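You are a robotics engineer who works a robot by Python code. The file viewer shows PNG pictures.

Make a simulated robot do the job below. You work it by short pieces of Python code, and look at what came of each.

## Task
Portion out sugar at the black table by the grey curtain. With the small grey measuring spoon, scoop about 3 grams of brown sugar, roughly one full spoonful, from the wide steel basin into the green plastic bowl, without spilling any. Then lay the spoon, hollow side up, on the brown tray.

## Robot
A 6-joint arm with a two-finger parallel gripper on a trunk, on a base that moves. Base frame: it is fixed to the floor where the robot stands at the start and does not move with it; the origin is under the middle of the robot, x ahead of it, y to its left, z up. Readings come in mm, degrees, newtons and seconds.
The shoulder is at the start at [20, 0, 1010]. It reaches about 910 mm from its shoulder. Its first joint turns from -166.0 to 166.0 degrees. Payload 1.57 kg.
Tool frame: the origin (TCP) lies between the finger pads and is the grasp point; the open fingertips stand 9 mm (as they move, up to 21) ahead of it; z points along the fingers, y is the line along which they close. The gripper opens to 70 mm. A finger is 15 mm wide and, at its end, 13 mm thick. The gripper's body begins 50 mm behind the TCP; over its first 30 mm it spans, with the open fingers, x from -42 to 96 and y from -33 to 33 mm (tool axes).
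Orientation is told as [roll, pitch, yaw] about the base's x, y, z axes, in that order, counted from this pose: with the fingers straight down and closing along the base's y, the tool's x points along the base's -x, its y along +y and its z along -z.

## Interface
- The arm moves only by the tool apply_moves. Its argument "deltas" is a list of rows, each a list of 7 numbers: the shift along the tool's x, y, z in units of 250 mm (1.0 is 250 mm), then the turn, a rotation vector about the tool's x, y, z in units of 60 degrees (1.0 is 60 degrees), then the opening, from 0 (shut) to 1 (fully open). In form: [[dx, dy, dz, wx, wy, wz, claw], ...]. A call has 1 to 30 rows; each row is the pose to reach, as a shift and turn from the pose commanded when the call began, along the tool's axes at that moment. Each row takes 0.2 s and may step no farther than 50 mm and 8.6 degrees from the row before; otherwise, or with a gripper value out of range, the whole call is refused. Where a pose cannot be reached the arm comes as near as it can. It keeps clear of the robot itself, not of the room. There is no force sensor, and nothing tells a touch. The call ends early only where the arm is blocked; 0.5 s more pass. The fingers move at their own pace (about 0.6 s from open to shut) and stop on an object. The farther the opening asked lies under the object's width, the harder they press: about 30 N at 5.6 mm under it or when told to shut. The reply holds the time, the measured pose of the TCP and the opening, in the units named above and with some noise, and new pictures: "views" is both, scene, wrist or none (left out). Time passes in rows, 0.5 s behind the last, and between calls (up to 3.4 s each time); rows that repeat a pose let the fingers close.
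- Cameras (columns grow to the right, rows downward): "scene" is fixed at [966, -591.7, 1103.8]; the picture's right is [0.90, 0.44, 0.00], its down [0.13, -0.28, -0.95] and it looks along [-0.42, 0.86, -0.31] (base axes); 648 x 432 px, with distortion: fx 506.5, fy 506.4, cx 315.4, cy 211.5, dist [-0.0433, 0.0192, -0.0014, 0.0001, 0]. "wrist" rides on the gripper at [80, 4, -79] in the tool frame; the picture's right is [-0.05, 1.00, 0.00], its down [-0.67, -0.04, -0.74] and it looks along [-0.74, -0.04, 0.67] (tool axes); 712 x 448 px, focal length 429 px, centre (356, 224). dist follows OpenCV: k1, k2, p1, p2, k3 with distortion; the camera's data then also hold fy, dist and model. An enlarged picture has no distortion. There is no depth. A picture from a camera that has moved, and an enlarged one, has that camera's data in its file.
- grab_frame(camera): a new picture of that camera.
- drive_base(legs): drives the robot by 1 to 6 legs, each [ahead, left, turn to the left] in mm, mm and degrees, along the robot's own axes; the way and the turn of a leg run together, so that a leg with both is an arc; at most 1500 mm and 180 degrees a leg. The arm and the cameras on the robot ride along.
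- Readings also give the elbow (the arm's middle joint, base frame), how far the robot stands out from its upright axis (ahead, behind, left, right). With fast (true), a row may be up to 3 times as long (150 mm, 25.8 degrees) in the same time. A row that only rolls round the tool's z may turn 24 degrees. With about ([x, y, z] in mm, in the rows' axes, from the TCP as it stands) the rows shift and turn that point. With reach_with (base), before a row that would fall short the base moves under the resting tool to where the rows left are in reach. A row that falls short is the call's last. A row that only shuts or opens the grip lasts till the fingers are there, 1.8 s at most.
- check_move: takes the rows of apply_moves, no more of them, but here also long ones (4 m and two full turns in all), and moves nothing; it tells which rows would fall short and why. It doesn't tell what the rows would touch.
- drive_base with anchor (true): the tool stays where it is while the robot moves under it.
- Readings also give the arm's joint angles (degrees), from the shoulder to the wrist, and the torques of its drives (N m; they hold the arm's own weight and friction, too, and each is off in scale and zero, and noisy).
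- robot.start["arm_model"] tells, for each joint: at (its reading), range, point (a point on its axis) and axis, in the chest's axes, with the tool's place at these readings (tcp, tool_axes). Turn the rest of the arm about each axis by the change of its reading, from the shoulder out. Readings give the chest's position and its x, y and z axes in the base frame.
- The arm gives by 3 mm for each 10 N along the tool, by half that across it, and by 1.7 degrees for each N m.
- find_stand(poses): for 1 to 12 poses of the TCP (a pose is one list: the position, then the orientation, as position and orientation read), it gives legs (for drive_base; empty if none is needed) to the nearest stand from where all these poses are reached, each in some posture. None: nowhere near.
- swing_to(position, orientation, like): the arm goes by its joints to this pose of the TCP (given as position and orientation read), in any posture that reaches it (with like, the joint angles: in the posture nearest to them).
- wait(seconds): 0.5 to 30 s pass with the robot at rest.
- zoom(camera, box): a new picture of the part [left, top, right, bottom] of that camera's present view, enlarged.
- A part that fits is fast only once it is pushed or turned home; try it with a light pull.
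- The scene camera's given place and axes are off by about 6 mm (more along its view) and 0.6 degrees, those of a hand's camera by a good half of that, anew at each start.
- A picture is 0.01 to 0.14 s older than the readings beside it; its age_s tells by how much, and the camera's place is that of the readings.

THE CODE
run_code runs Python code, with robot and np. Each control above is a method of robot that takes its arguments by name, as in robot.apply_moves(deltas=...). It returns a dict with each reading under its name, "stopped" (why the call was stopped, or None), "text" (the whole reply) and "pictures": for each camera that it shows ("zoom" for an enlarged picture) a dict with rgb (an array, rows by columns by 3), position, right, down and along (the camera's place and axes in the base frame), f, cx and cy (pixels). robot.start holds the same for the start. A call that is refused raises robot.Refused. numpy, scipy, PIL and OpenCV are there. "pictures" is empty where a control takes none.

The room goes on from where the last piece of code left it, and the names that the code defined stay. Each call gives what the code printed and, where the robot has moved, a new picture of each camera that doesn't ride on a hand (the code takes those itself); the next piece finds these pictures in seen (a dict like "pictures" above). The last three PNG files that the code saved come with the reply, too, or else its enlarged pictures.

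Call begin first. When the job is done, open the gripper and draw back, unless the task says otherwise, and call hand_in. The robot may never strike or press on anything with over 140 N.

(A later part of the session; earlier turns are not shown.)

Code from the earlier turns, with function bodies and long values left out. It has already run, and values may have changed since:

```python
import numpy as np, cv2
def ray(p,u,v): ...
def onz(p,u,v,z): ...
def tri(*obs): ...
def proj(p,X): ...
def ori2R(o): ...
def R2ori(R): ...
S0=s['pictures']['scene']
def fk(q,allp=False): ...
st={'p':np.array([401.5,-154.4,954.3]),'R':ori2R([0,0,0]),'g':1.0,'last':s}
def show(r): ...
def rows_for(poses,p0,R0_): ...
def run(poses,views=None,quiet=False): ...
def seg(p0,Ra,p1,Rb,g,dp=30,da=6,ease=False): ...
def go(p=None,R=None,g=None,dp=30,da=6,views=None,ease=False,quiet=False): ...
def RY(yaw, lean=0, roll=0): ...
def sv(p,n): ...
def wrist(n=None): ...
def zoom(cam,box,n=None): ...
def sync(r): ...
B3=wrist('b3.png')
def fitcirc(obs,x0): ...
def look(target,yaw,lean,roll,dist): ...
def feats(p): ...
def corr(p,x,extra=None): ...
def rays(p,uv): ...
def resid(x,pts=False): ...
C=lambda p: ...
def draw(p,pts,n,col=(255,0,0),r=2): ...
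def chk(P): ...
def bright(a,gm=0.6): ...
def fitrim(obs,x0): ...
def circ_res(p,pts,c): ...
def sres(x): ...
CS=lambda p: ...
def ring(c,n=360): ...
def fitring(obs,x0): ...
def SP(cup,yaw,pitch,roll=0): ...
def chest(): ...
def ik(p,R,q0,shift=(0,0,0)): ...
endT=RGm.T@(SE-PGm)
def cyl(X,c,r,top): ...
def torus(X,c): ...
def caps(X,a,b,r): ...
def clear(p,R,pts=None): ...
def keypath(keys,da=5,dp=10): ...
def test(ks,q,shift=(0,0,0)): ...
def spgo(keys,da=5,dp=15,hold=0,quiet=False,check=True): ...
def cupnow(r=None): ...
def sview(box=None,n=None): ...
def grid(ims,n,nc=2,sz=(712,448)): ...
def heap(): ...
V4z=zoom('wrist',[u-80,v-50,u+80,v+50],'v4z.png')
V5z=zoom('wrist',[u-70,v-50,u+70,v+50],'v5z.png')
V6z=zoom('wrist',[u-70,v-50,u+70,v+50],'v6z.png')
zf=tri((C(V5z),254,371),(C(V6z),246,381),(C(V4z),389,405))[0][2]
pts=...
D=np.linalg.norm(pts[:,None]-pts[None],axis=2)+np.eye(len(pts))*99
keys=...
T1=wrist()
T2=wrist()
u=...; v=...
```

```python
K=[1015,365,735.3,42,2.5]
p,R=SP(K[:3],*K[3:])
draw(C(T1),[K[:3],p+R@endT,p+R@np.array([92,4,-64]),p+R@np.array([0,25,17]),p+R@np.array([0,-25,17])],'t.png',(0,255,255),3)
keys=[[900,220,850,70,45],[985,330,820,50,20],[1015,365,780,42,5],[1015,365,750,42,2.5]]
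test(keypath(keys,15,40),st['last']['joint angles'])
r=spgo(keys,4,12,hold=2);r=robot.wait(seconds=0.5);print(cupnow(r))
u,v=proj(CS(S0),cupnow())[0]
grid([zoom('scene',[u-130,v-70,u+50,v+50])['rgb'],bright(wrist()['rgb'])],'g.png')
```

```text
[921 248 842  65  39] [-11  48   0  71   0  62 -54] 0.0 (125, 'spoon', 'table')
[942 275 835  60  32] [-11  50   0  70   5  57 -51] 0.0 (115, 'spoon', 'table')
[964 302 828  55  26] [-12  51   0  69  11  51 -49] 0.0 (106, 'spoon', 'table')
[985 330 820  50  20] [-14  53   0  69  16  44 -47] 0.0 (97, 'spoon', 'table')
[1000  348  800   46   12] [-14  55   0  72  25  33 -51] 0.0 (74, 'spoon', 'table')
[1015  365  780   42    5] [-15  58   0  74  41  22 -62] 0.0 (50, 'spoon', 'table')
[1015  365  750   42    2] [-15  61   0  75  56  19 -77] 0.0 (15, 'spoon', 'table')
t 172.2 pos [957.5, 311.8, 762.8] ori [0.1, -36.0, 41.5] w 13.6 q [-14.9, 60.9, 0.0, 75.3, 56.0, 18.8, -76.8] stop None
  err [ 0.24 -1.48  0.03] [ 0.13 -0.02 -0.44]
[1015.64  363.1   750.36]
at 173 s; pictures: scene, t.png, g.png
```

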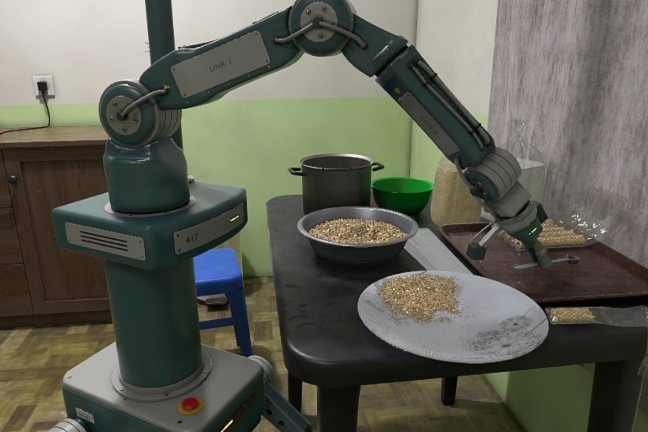

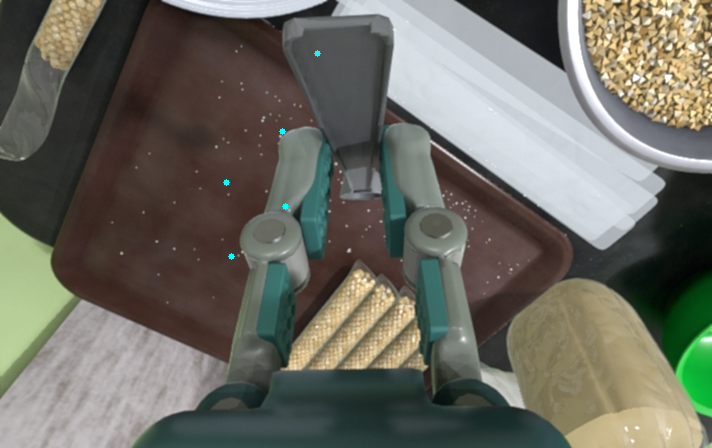

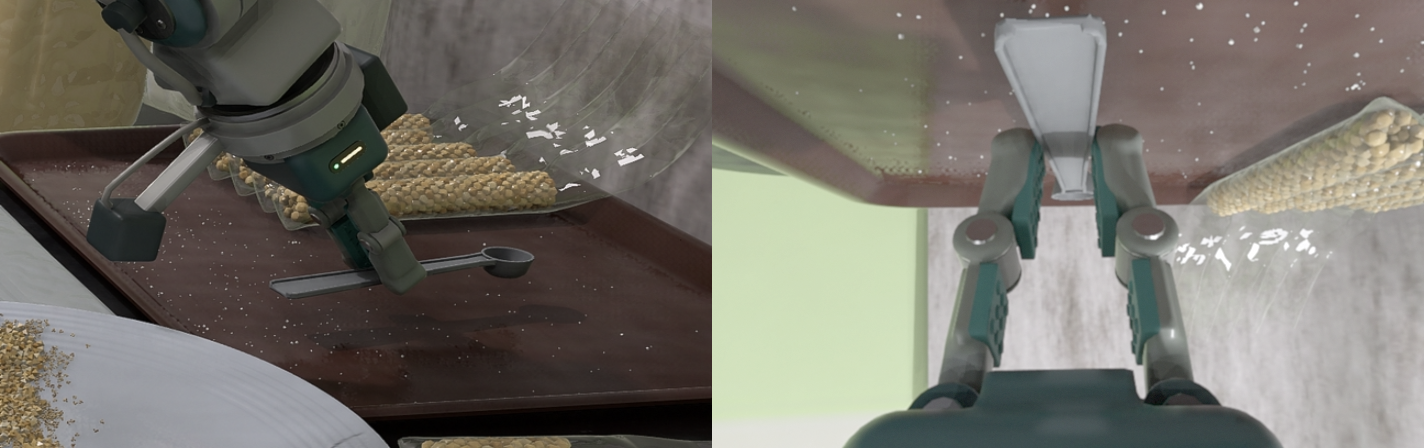

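```python
ims=[]
def near():
    u,v=proj(CS(S0),cupnow())[0]
    return [bright(zoom('scene',[u-75,v-30,u+21,v+34])['rgb']),bright(zoom('wrist',[270,100,450,213])['rgb'])]
r=spgo([[1015,365,750,42,2.5],[1015,365,739,42,2]],2,3,hold=2);r=robot.wait(seconds=0.5);print(cupnow(r));ims+=near()
r=spgo([[1015,365,739,42,2],[1015,365,736,42,2]],2,1,hold=2);r=robot.wait(seconds=0.5);print(cupnow(r));ims+=near()
grid(ims,'g.png')
```

```text
t 173.9 pos [957.9, 313.2, 752.3] ori [0.0, -36.4, 41.6] w 13.6 q [-14.9, 62.2, 0.0, 74.9, 59.4, 18.2, -80.3] stop None
  err [ 0.72 -0.01  1.2 ] [ 0.  -0.  -0.4]
[1016.08  364.59  740.3 ]
t 175.5 pos [959.9, 313.0, 748.9] ori [0.0, -36.4, 41.6] w 13.6 q [-14.9, 62.6, 0.0, 74.6, 59.7, 18.1, -80.6] stop None
  err [ 2.72 -0.21  0.8 ] [ 0.  -0.  -0.4]
[1017.98  364.49  736.9 ]
at 176 s; pictures: scene, g.png
```

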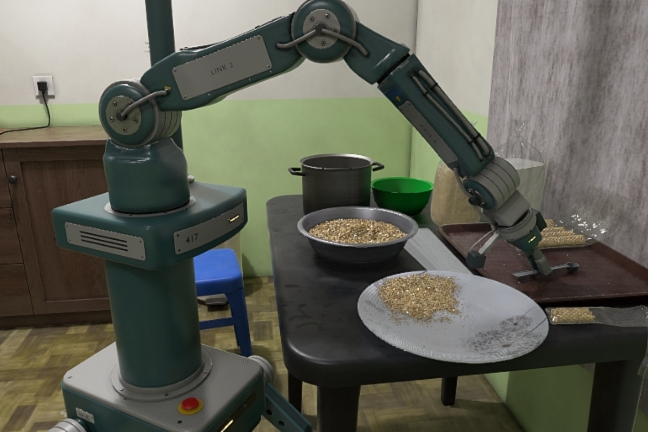

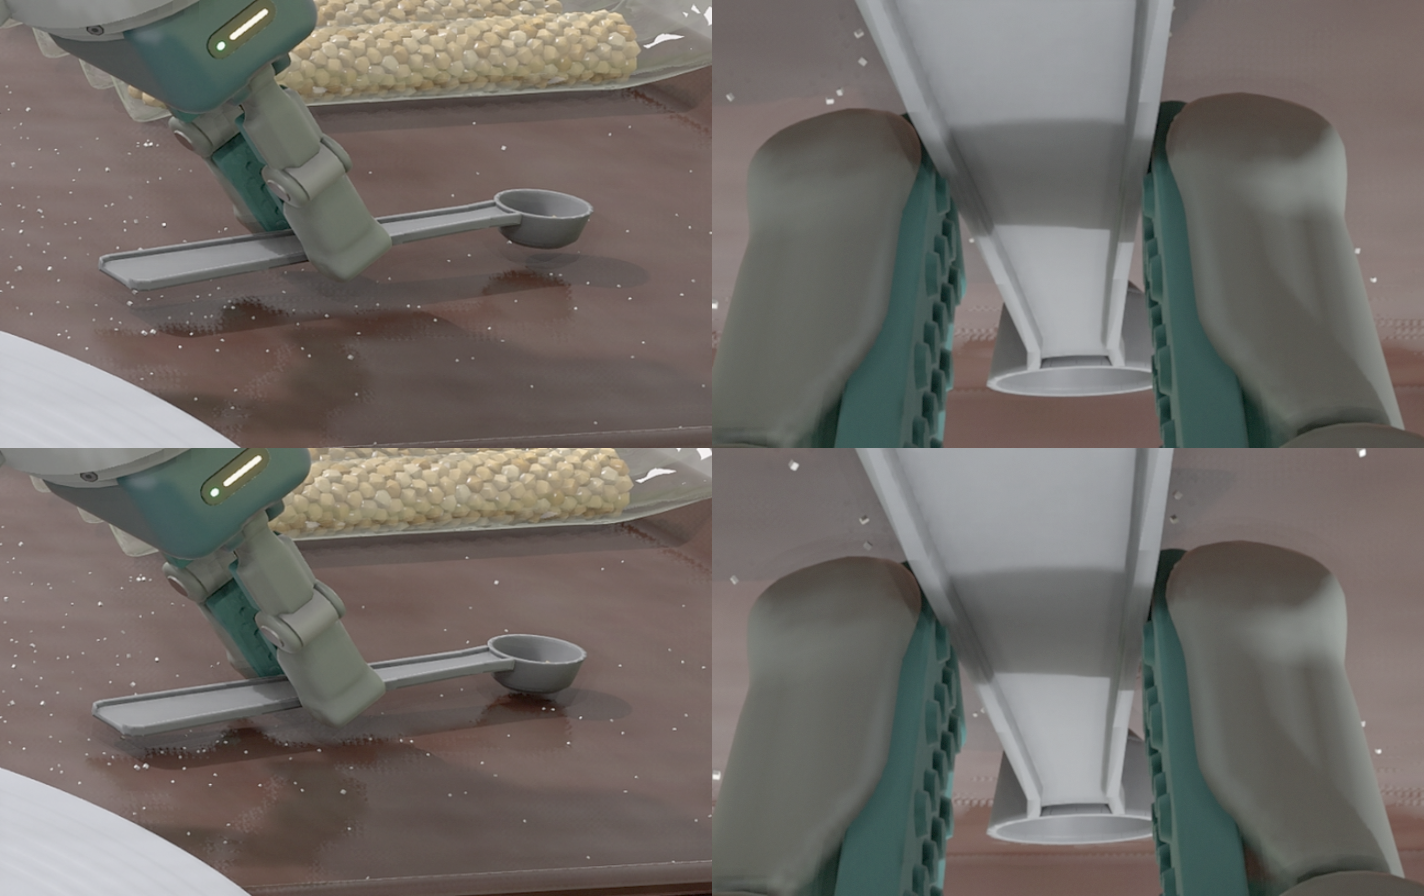

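```python
r=spgo([[1015,365,736,42,2],[1015,365,734.4,42,1.2]],1,1,hold=2);print(cupnow(r))
ims=near()
p,R=st['p'],st['R']
r=run([(p,R,g) for g in (0.08,0.14,0.19,0.24,0.3,0.37,0.45,0.45,0.45)])
ims+=near()
r=go(p+[0,0,60],R,0.45,8,3)
grid(ims,'g.png')
zoom('scene',[490,235,598,307],'z.png')
```

```text
t 177.0 pos [957.8, 311.5, 747.7] ori [-0.1, -37.4, 41.7] w 13.6 q [-14.7, 62.8, 0.0, 75.2, 65.4, 17.6, -86.4] stop None
  err [ 0.74 -1.6   2.29] [ 0.07 -0.2  -0.36]
[1016.1   363.05  736.96]
t 180.0 pos [959.0, 311.5, 746.8] ori [-0.3, -37.4, 41.7] w 31.4 q [-14.8, 62.9, 0.0, 75.2, 65.7, 17.4, -86.8] stop None
  err [ 1.94 -1.6   1.39] [-0.04 -0.31 -0.48]
t 181.9 pos [958.2, 312.2, 807.3] ori [-0.4, -37.5, 41.8] w 31.7 q [-14.8, 56.0, 0.0, 77.8, 54.5, 19.6, -74.9] stop None
  err [ 1.14 -0.9   1.89] [-0.04 -0.44 -0.44]
at 182 s; pictures: scene, g.png, z.png
```

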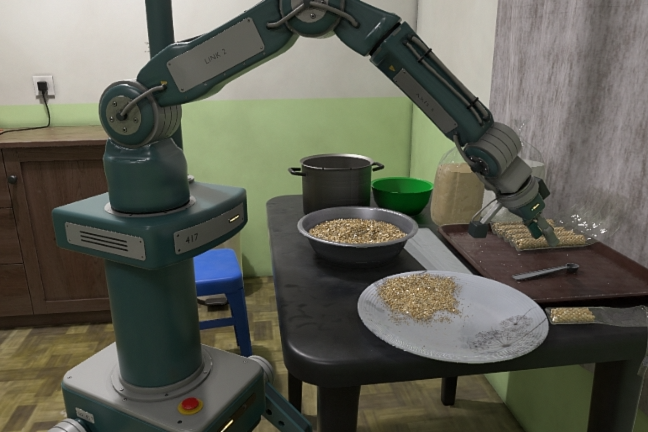

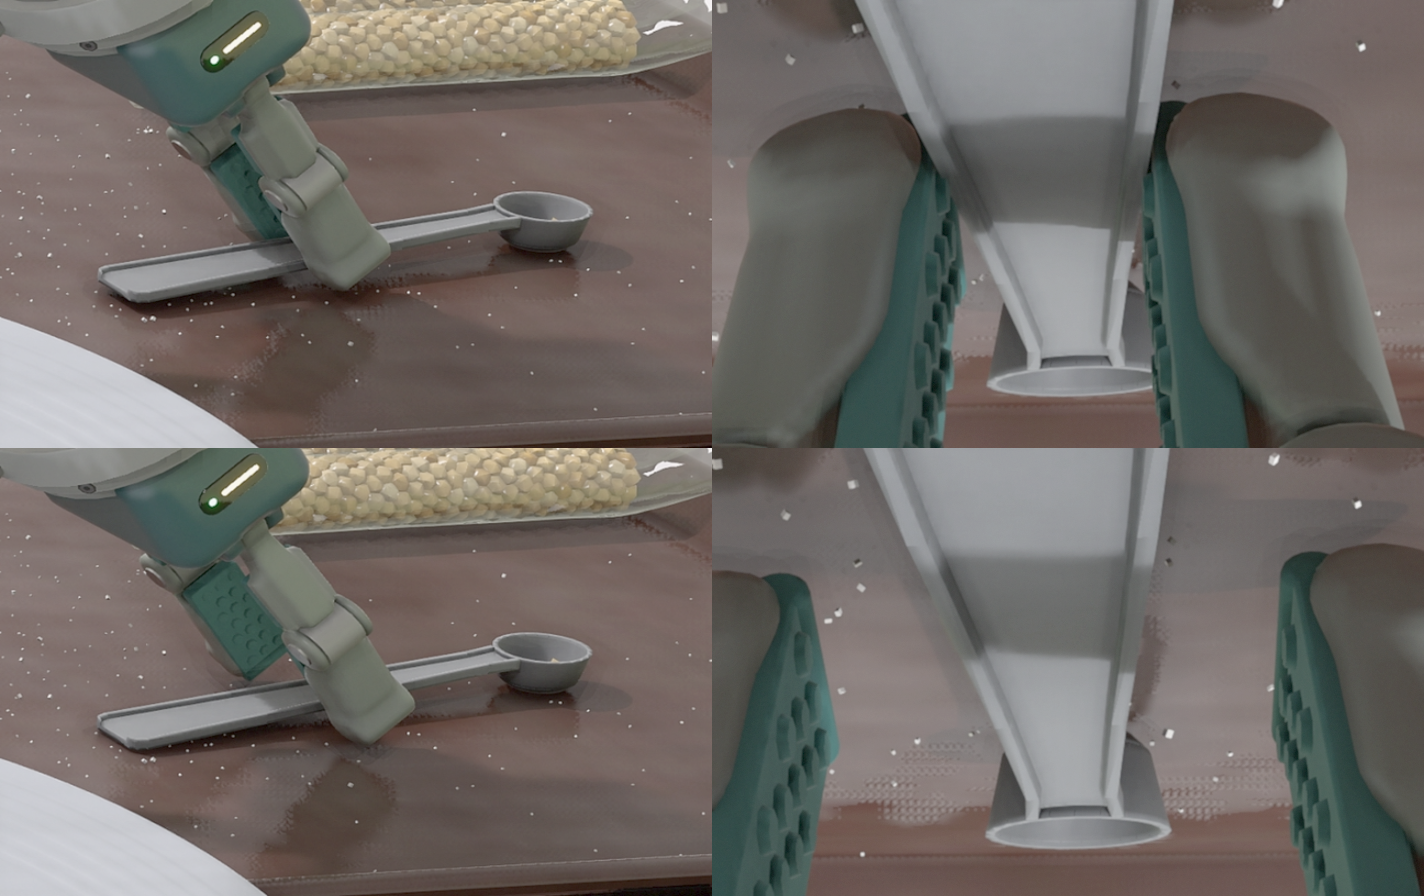

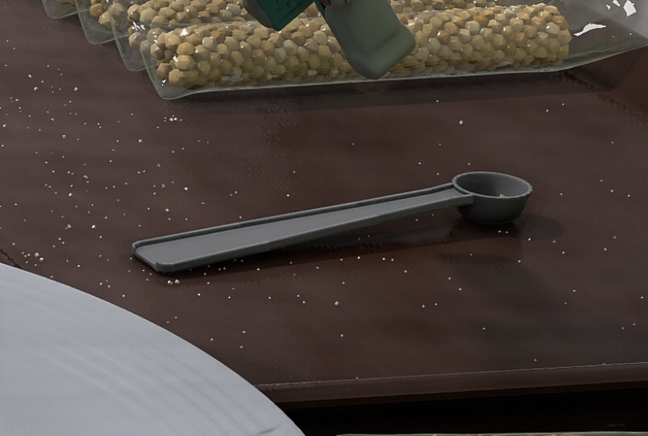

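```python
r=go([930,320,880],RY(60,10),1,25,6,quiet=True)
p,R=look([985,340,730],70,-22,0,260);print(p,chk(seg(st['p'],st['R'],p,R,1,25,6)))
r=go(p+[-25,-10,0],R,1,25,6);r=robot.wait(seconds=0.5)
U1=wrist();u,v=proj(C(U1),[1016,364,732])[0];U1z=zoom('wrist',[u-60,v-38,u+60,v+38])
r=go([640,440,960],RY(90,-35),1,30,6);r=robot.wait(seconds=0.5)
U2=wrist()
r=go([630,580,950],RY(100,-30),1,30,6);r=robot.wait(seconds=0.5)
U3=wrist()
grid([U1['rgb'],U1z['rgb'],U2['rgb'],U3['rgb']],'g.png')
```

```text
[966.34 303.29 872.17] would fall short: row 4, 5, 6, 7 (row 4: the arm is stretched; short by 5.0 mm and 3.0 degrees; no clear posture reaches the last pose from here; it does with the base 200.0 mm ahead and 0.0 to the left; it does with the tool turned by [13.0, -26.0, 8.0] degrees about the base axes; with reach_with the robot looks for a place from which the rows are in reach)
!! t: 185.4
position: [940.3, 297.1, 873.7]
orientation: [-0.5, 15.0, 67.9]
width: 70.1
joint angles: [-21.4, 77.5, 0.0, 16.8, -11.2, 95.5, -46.8]
joint torques: [-0.18, -20.32, 1.08, -10.11, -0.28, 0.17, -0.04]
elbow: [622.5, 212.2, 1050.6]
out of reach, approached as far as the arm can: row 6 (row 6: the arm is stretched; short by 6.0 mm and 7.0 degrees)
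joints allow a turn about the tool's z of: [220.0, -120.0]
robot x, y, heading: [261.8, 77.5, -0.1]
stands out: [748.0, 367.0, 330.0, 331.0]
chest position: [264.4, 82.7, 1008.4]
chest axes: [[1.0, -0.0027, -0.002], [0.0027, 1.0, -0.0018], [0.002, 0.0018, 1.0]]
Traceback (most recent call last):
  File "code42", line 4, in <module>
    r=go(p+[-25,-10,0],R,1,25,6);r=robot.wait(seconds=0.5)
  File "code3", line 53, in go
    return run(seg(st['p'],st['R'],p,R,g,dp,da,ease),views,quiet)
  File "code3", line 40, in run
    print('!!',r['text']);st['p']=np.array(r['position']);st['R']=ori2R(r['orientation']);raise RuntimeError('short')
                                                                                          ^^^^^^^^^^^^^^^^^^^^^^^^^^^
RuntimeError: short
at 185 s; pictures: scene
```

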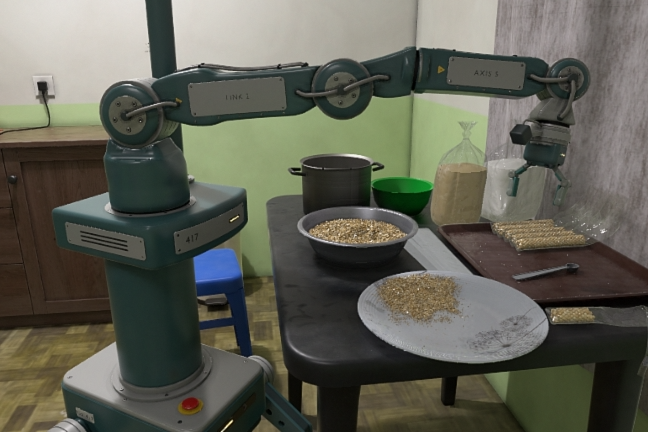

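```python
r=robot.wait(seconds=0.5)
U1=wrist();u,v=proj(C(U1),[1016,364,732])[0];U1z=zoom('wrist',[u-60,v-38,u+60,v+38])
def gos(p,R,g=1):
    P=seg(st['p'],st['R'],p,R,g,25,6);t=chk(P)
    if 'every row' not in t: print(t);raise RuntimeError('reach')
    run(P,quiet=True);return robot.wait(seconds=0.5)
gos([820,300,930],RY(75,-15))
r=gos([640,400,970],RY(90,-35))
U2=wrist()
r=gos([630,570,950],RY(100,-30))
U3=wrist()
grid([U1['rgb'],bright(U1z['rgb']),U2['rgb'],U3['rgb']],'g.png')
```

```text
at 193 s; pictures: scene, g.png
```

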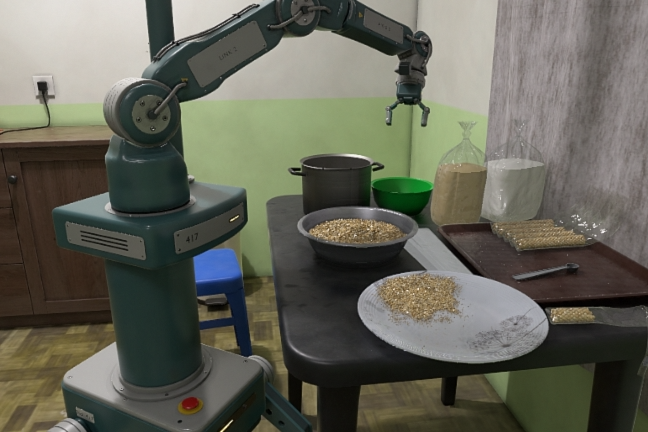

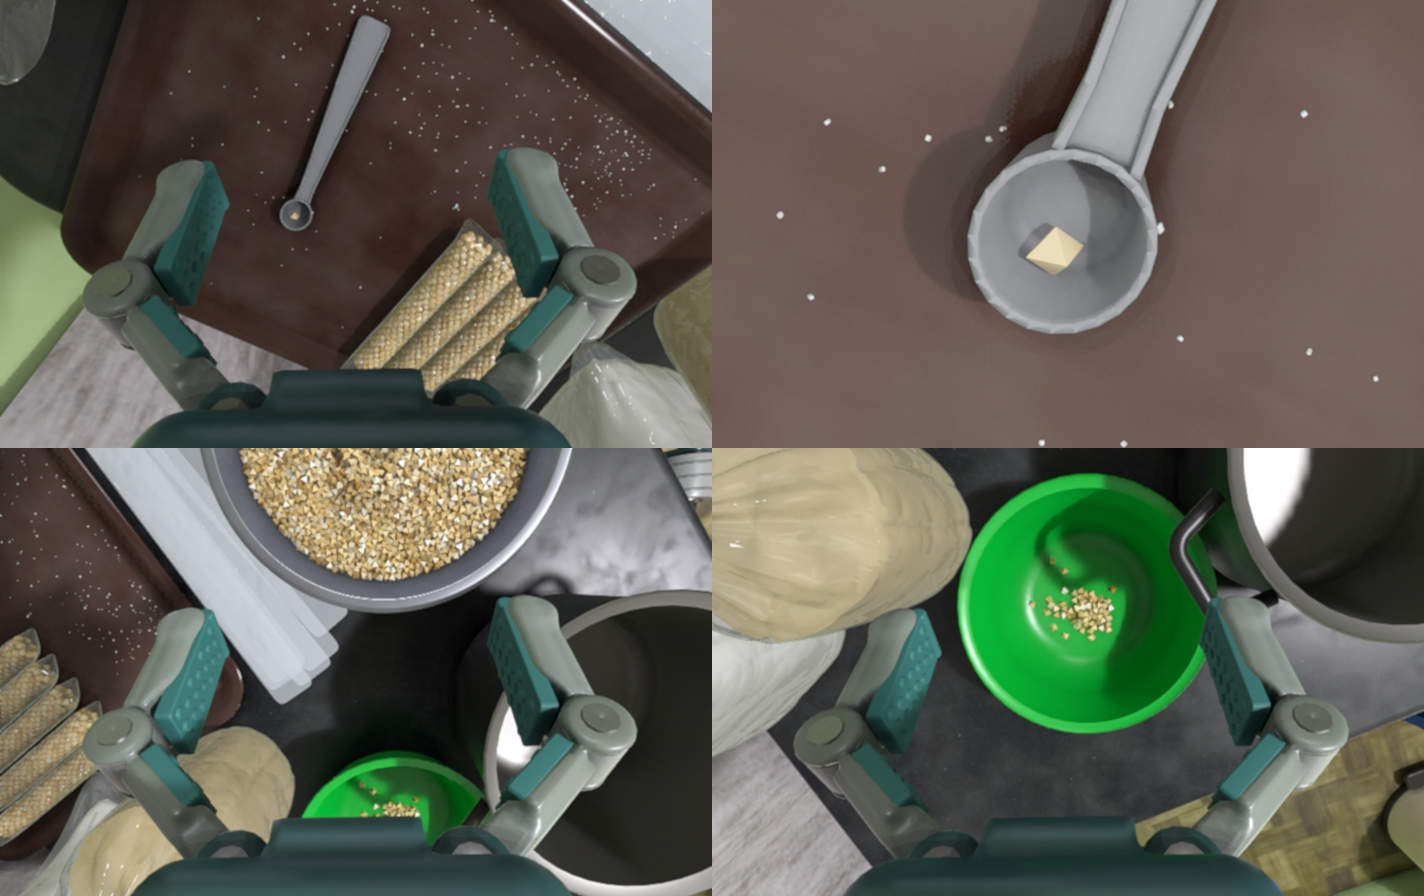

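```python
gos([620,330,990],RY(70,-10))
gos([620,60,990],RY(20,0))
r=gos([560,-110,990],RY(-20,0));show(r)
zoom('scene',[270,130,648,382],'z.png')
```

```text
t 202.5 pos [556.3, -108.4, 993.1] ori [0.0, -0.1, -20.4] w 70.1 q [34.5, -2.0, 0.0, 129.6, 0.0, 52.2, -14.3] stop None
at 203 s; pictures: scene, z.png
```

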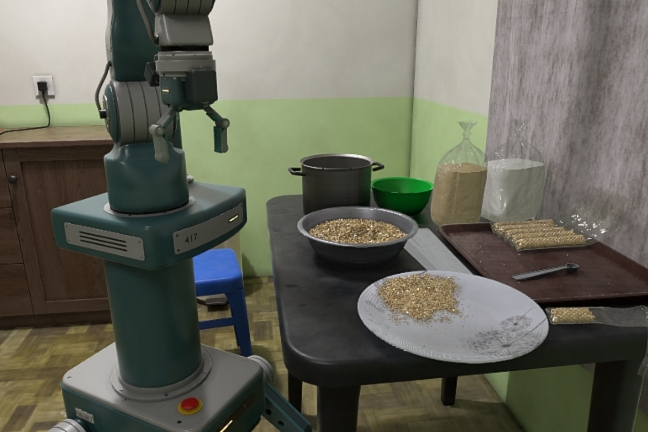

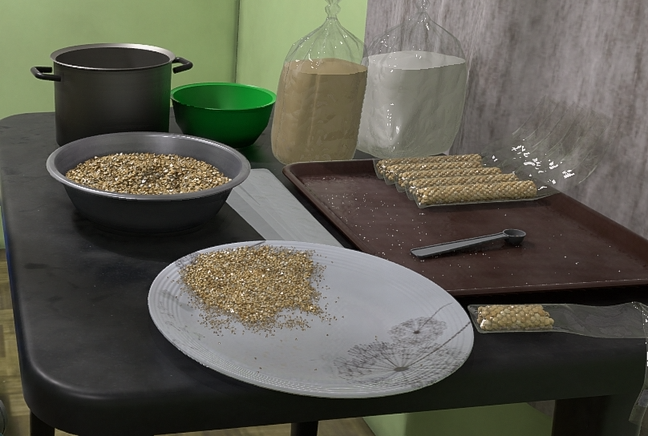

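Request:
hand_in()

```text
Handed in.
```

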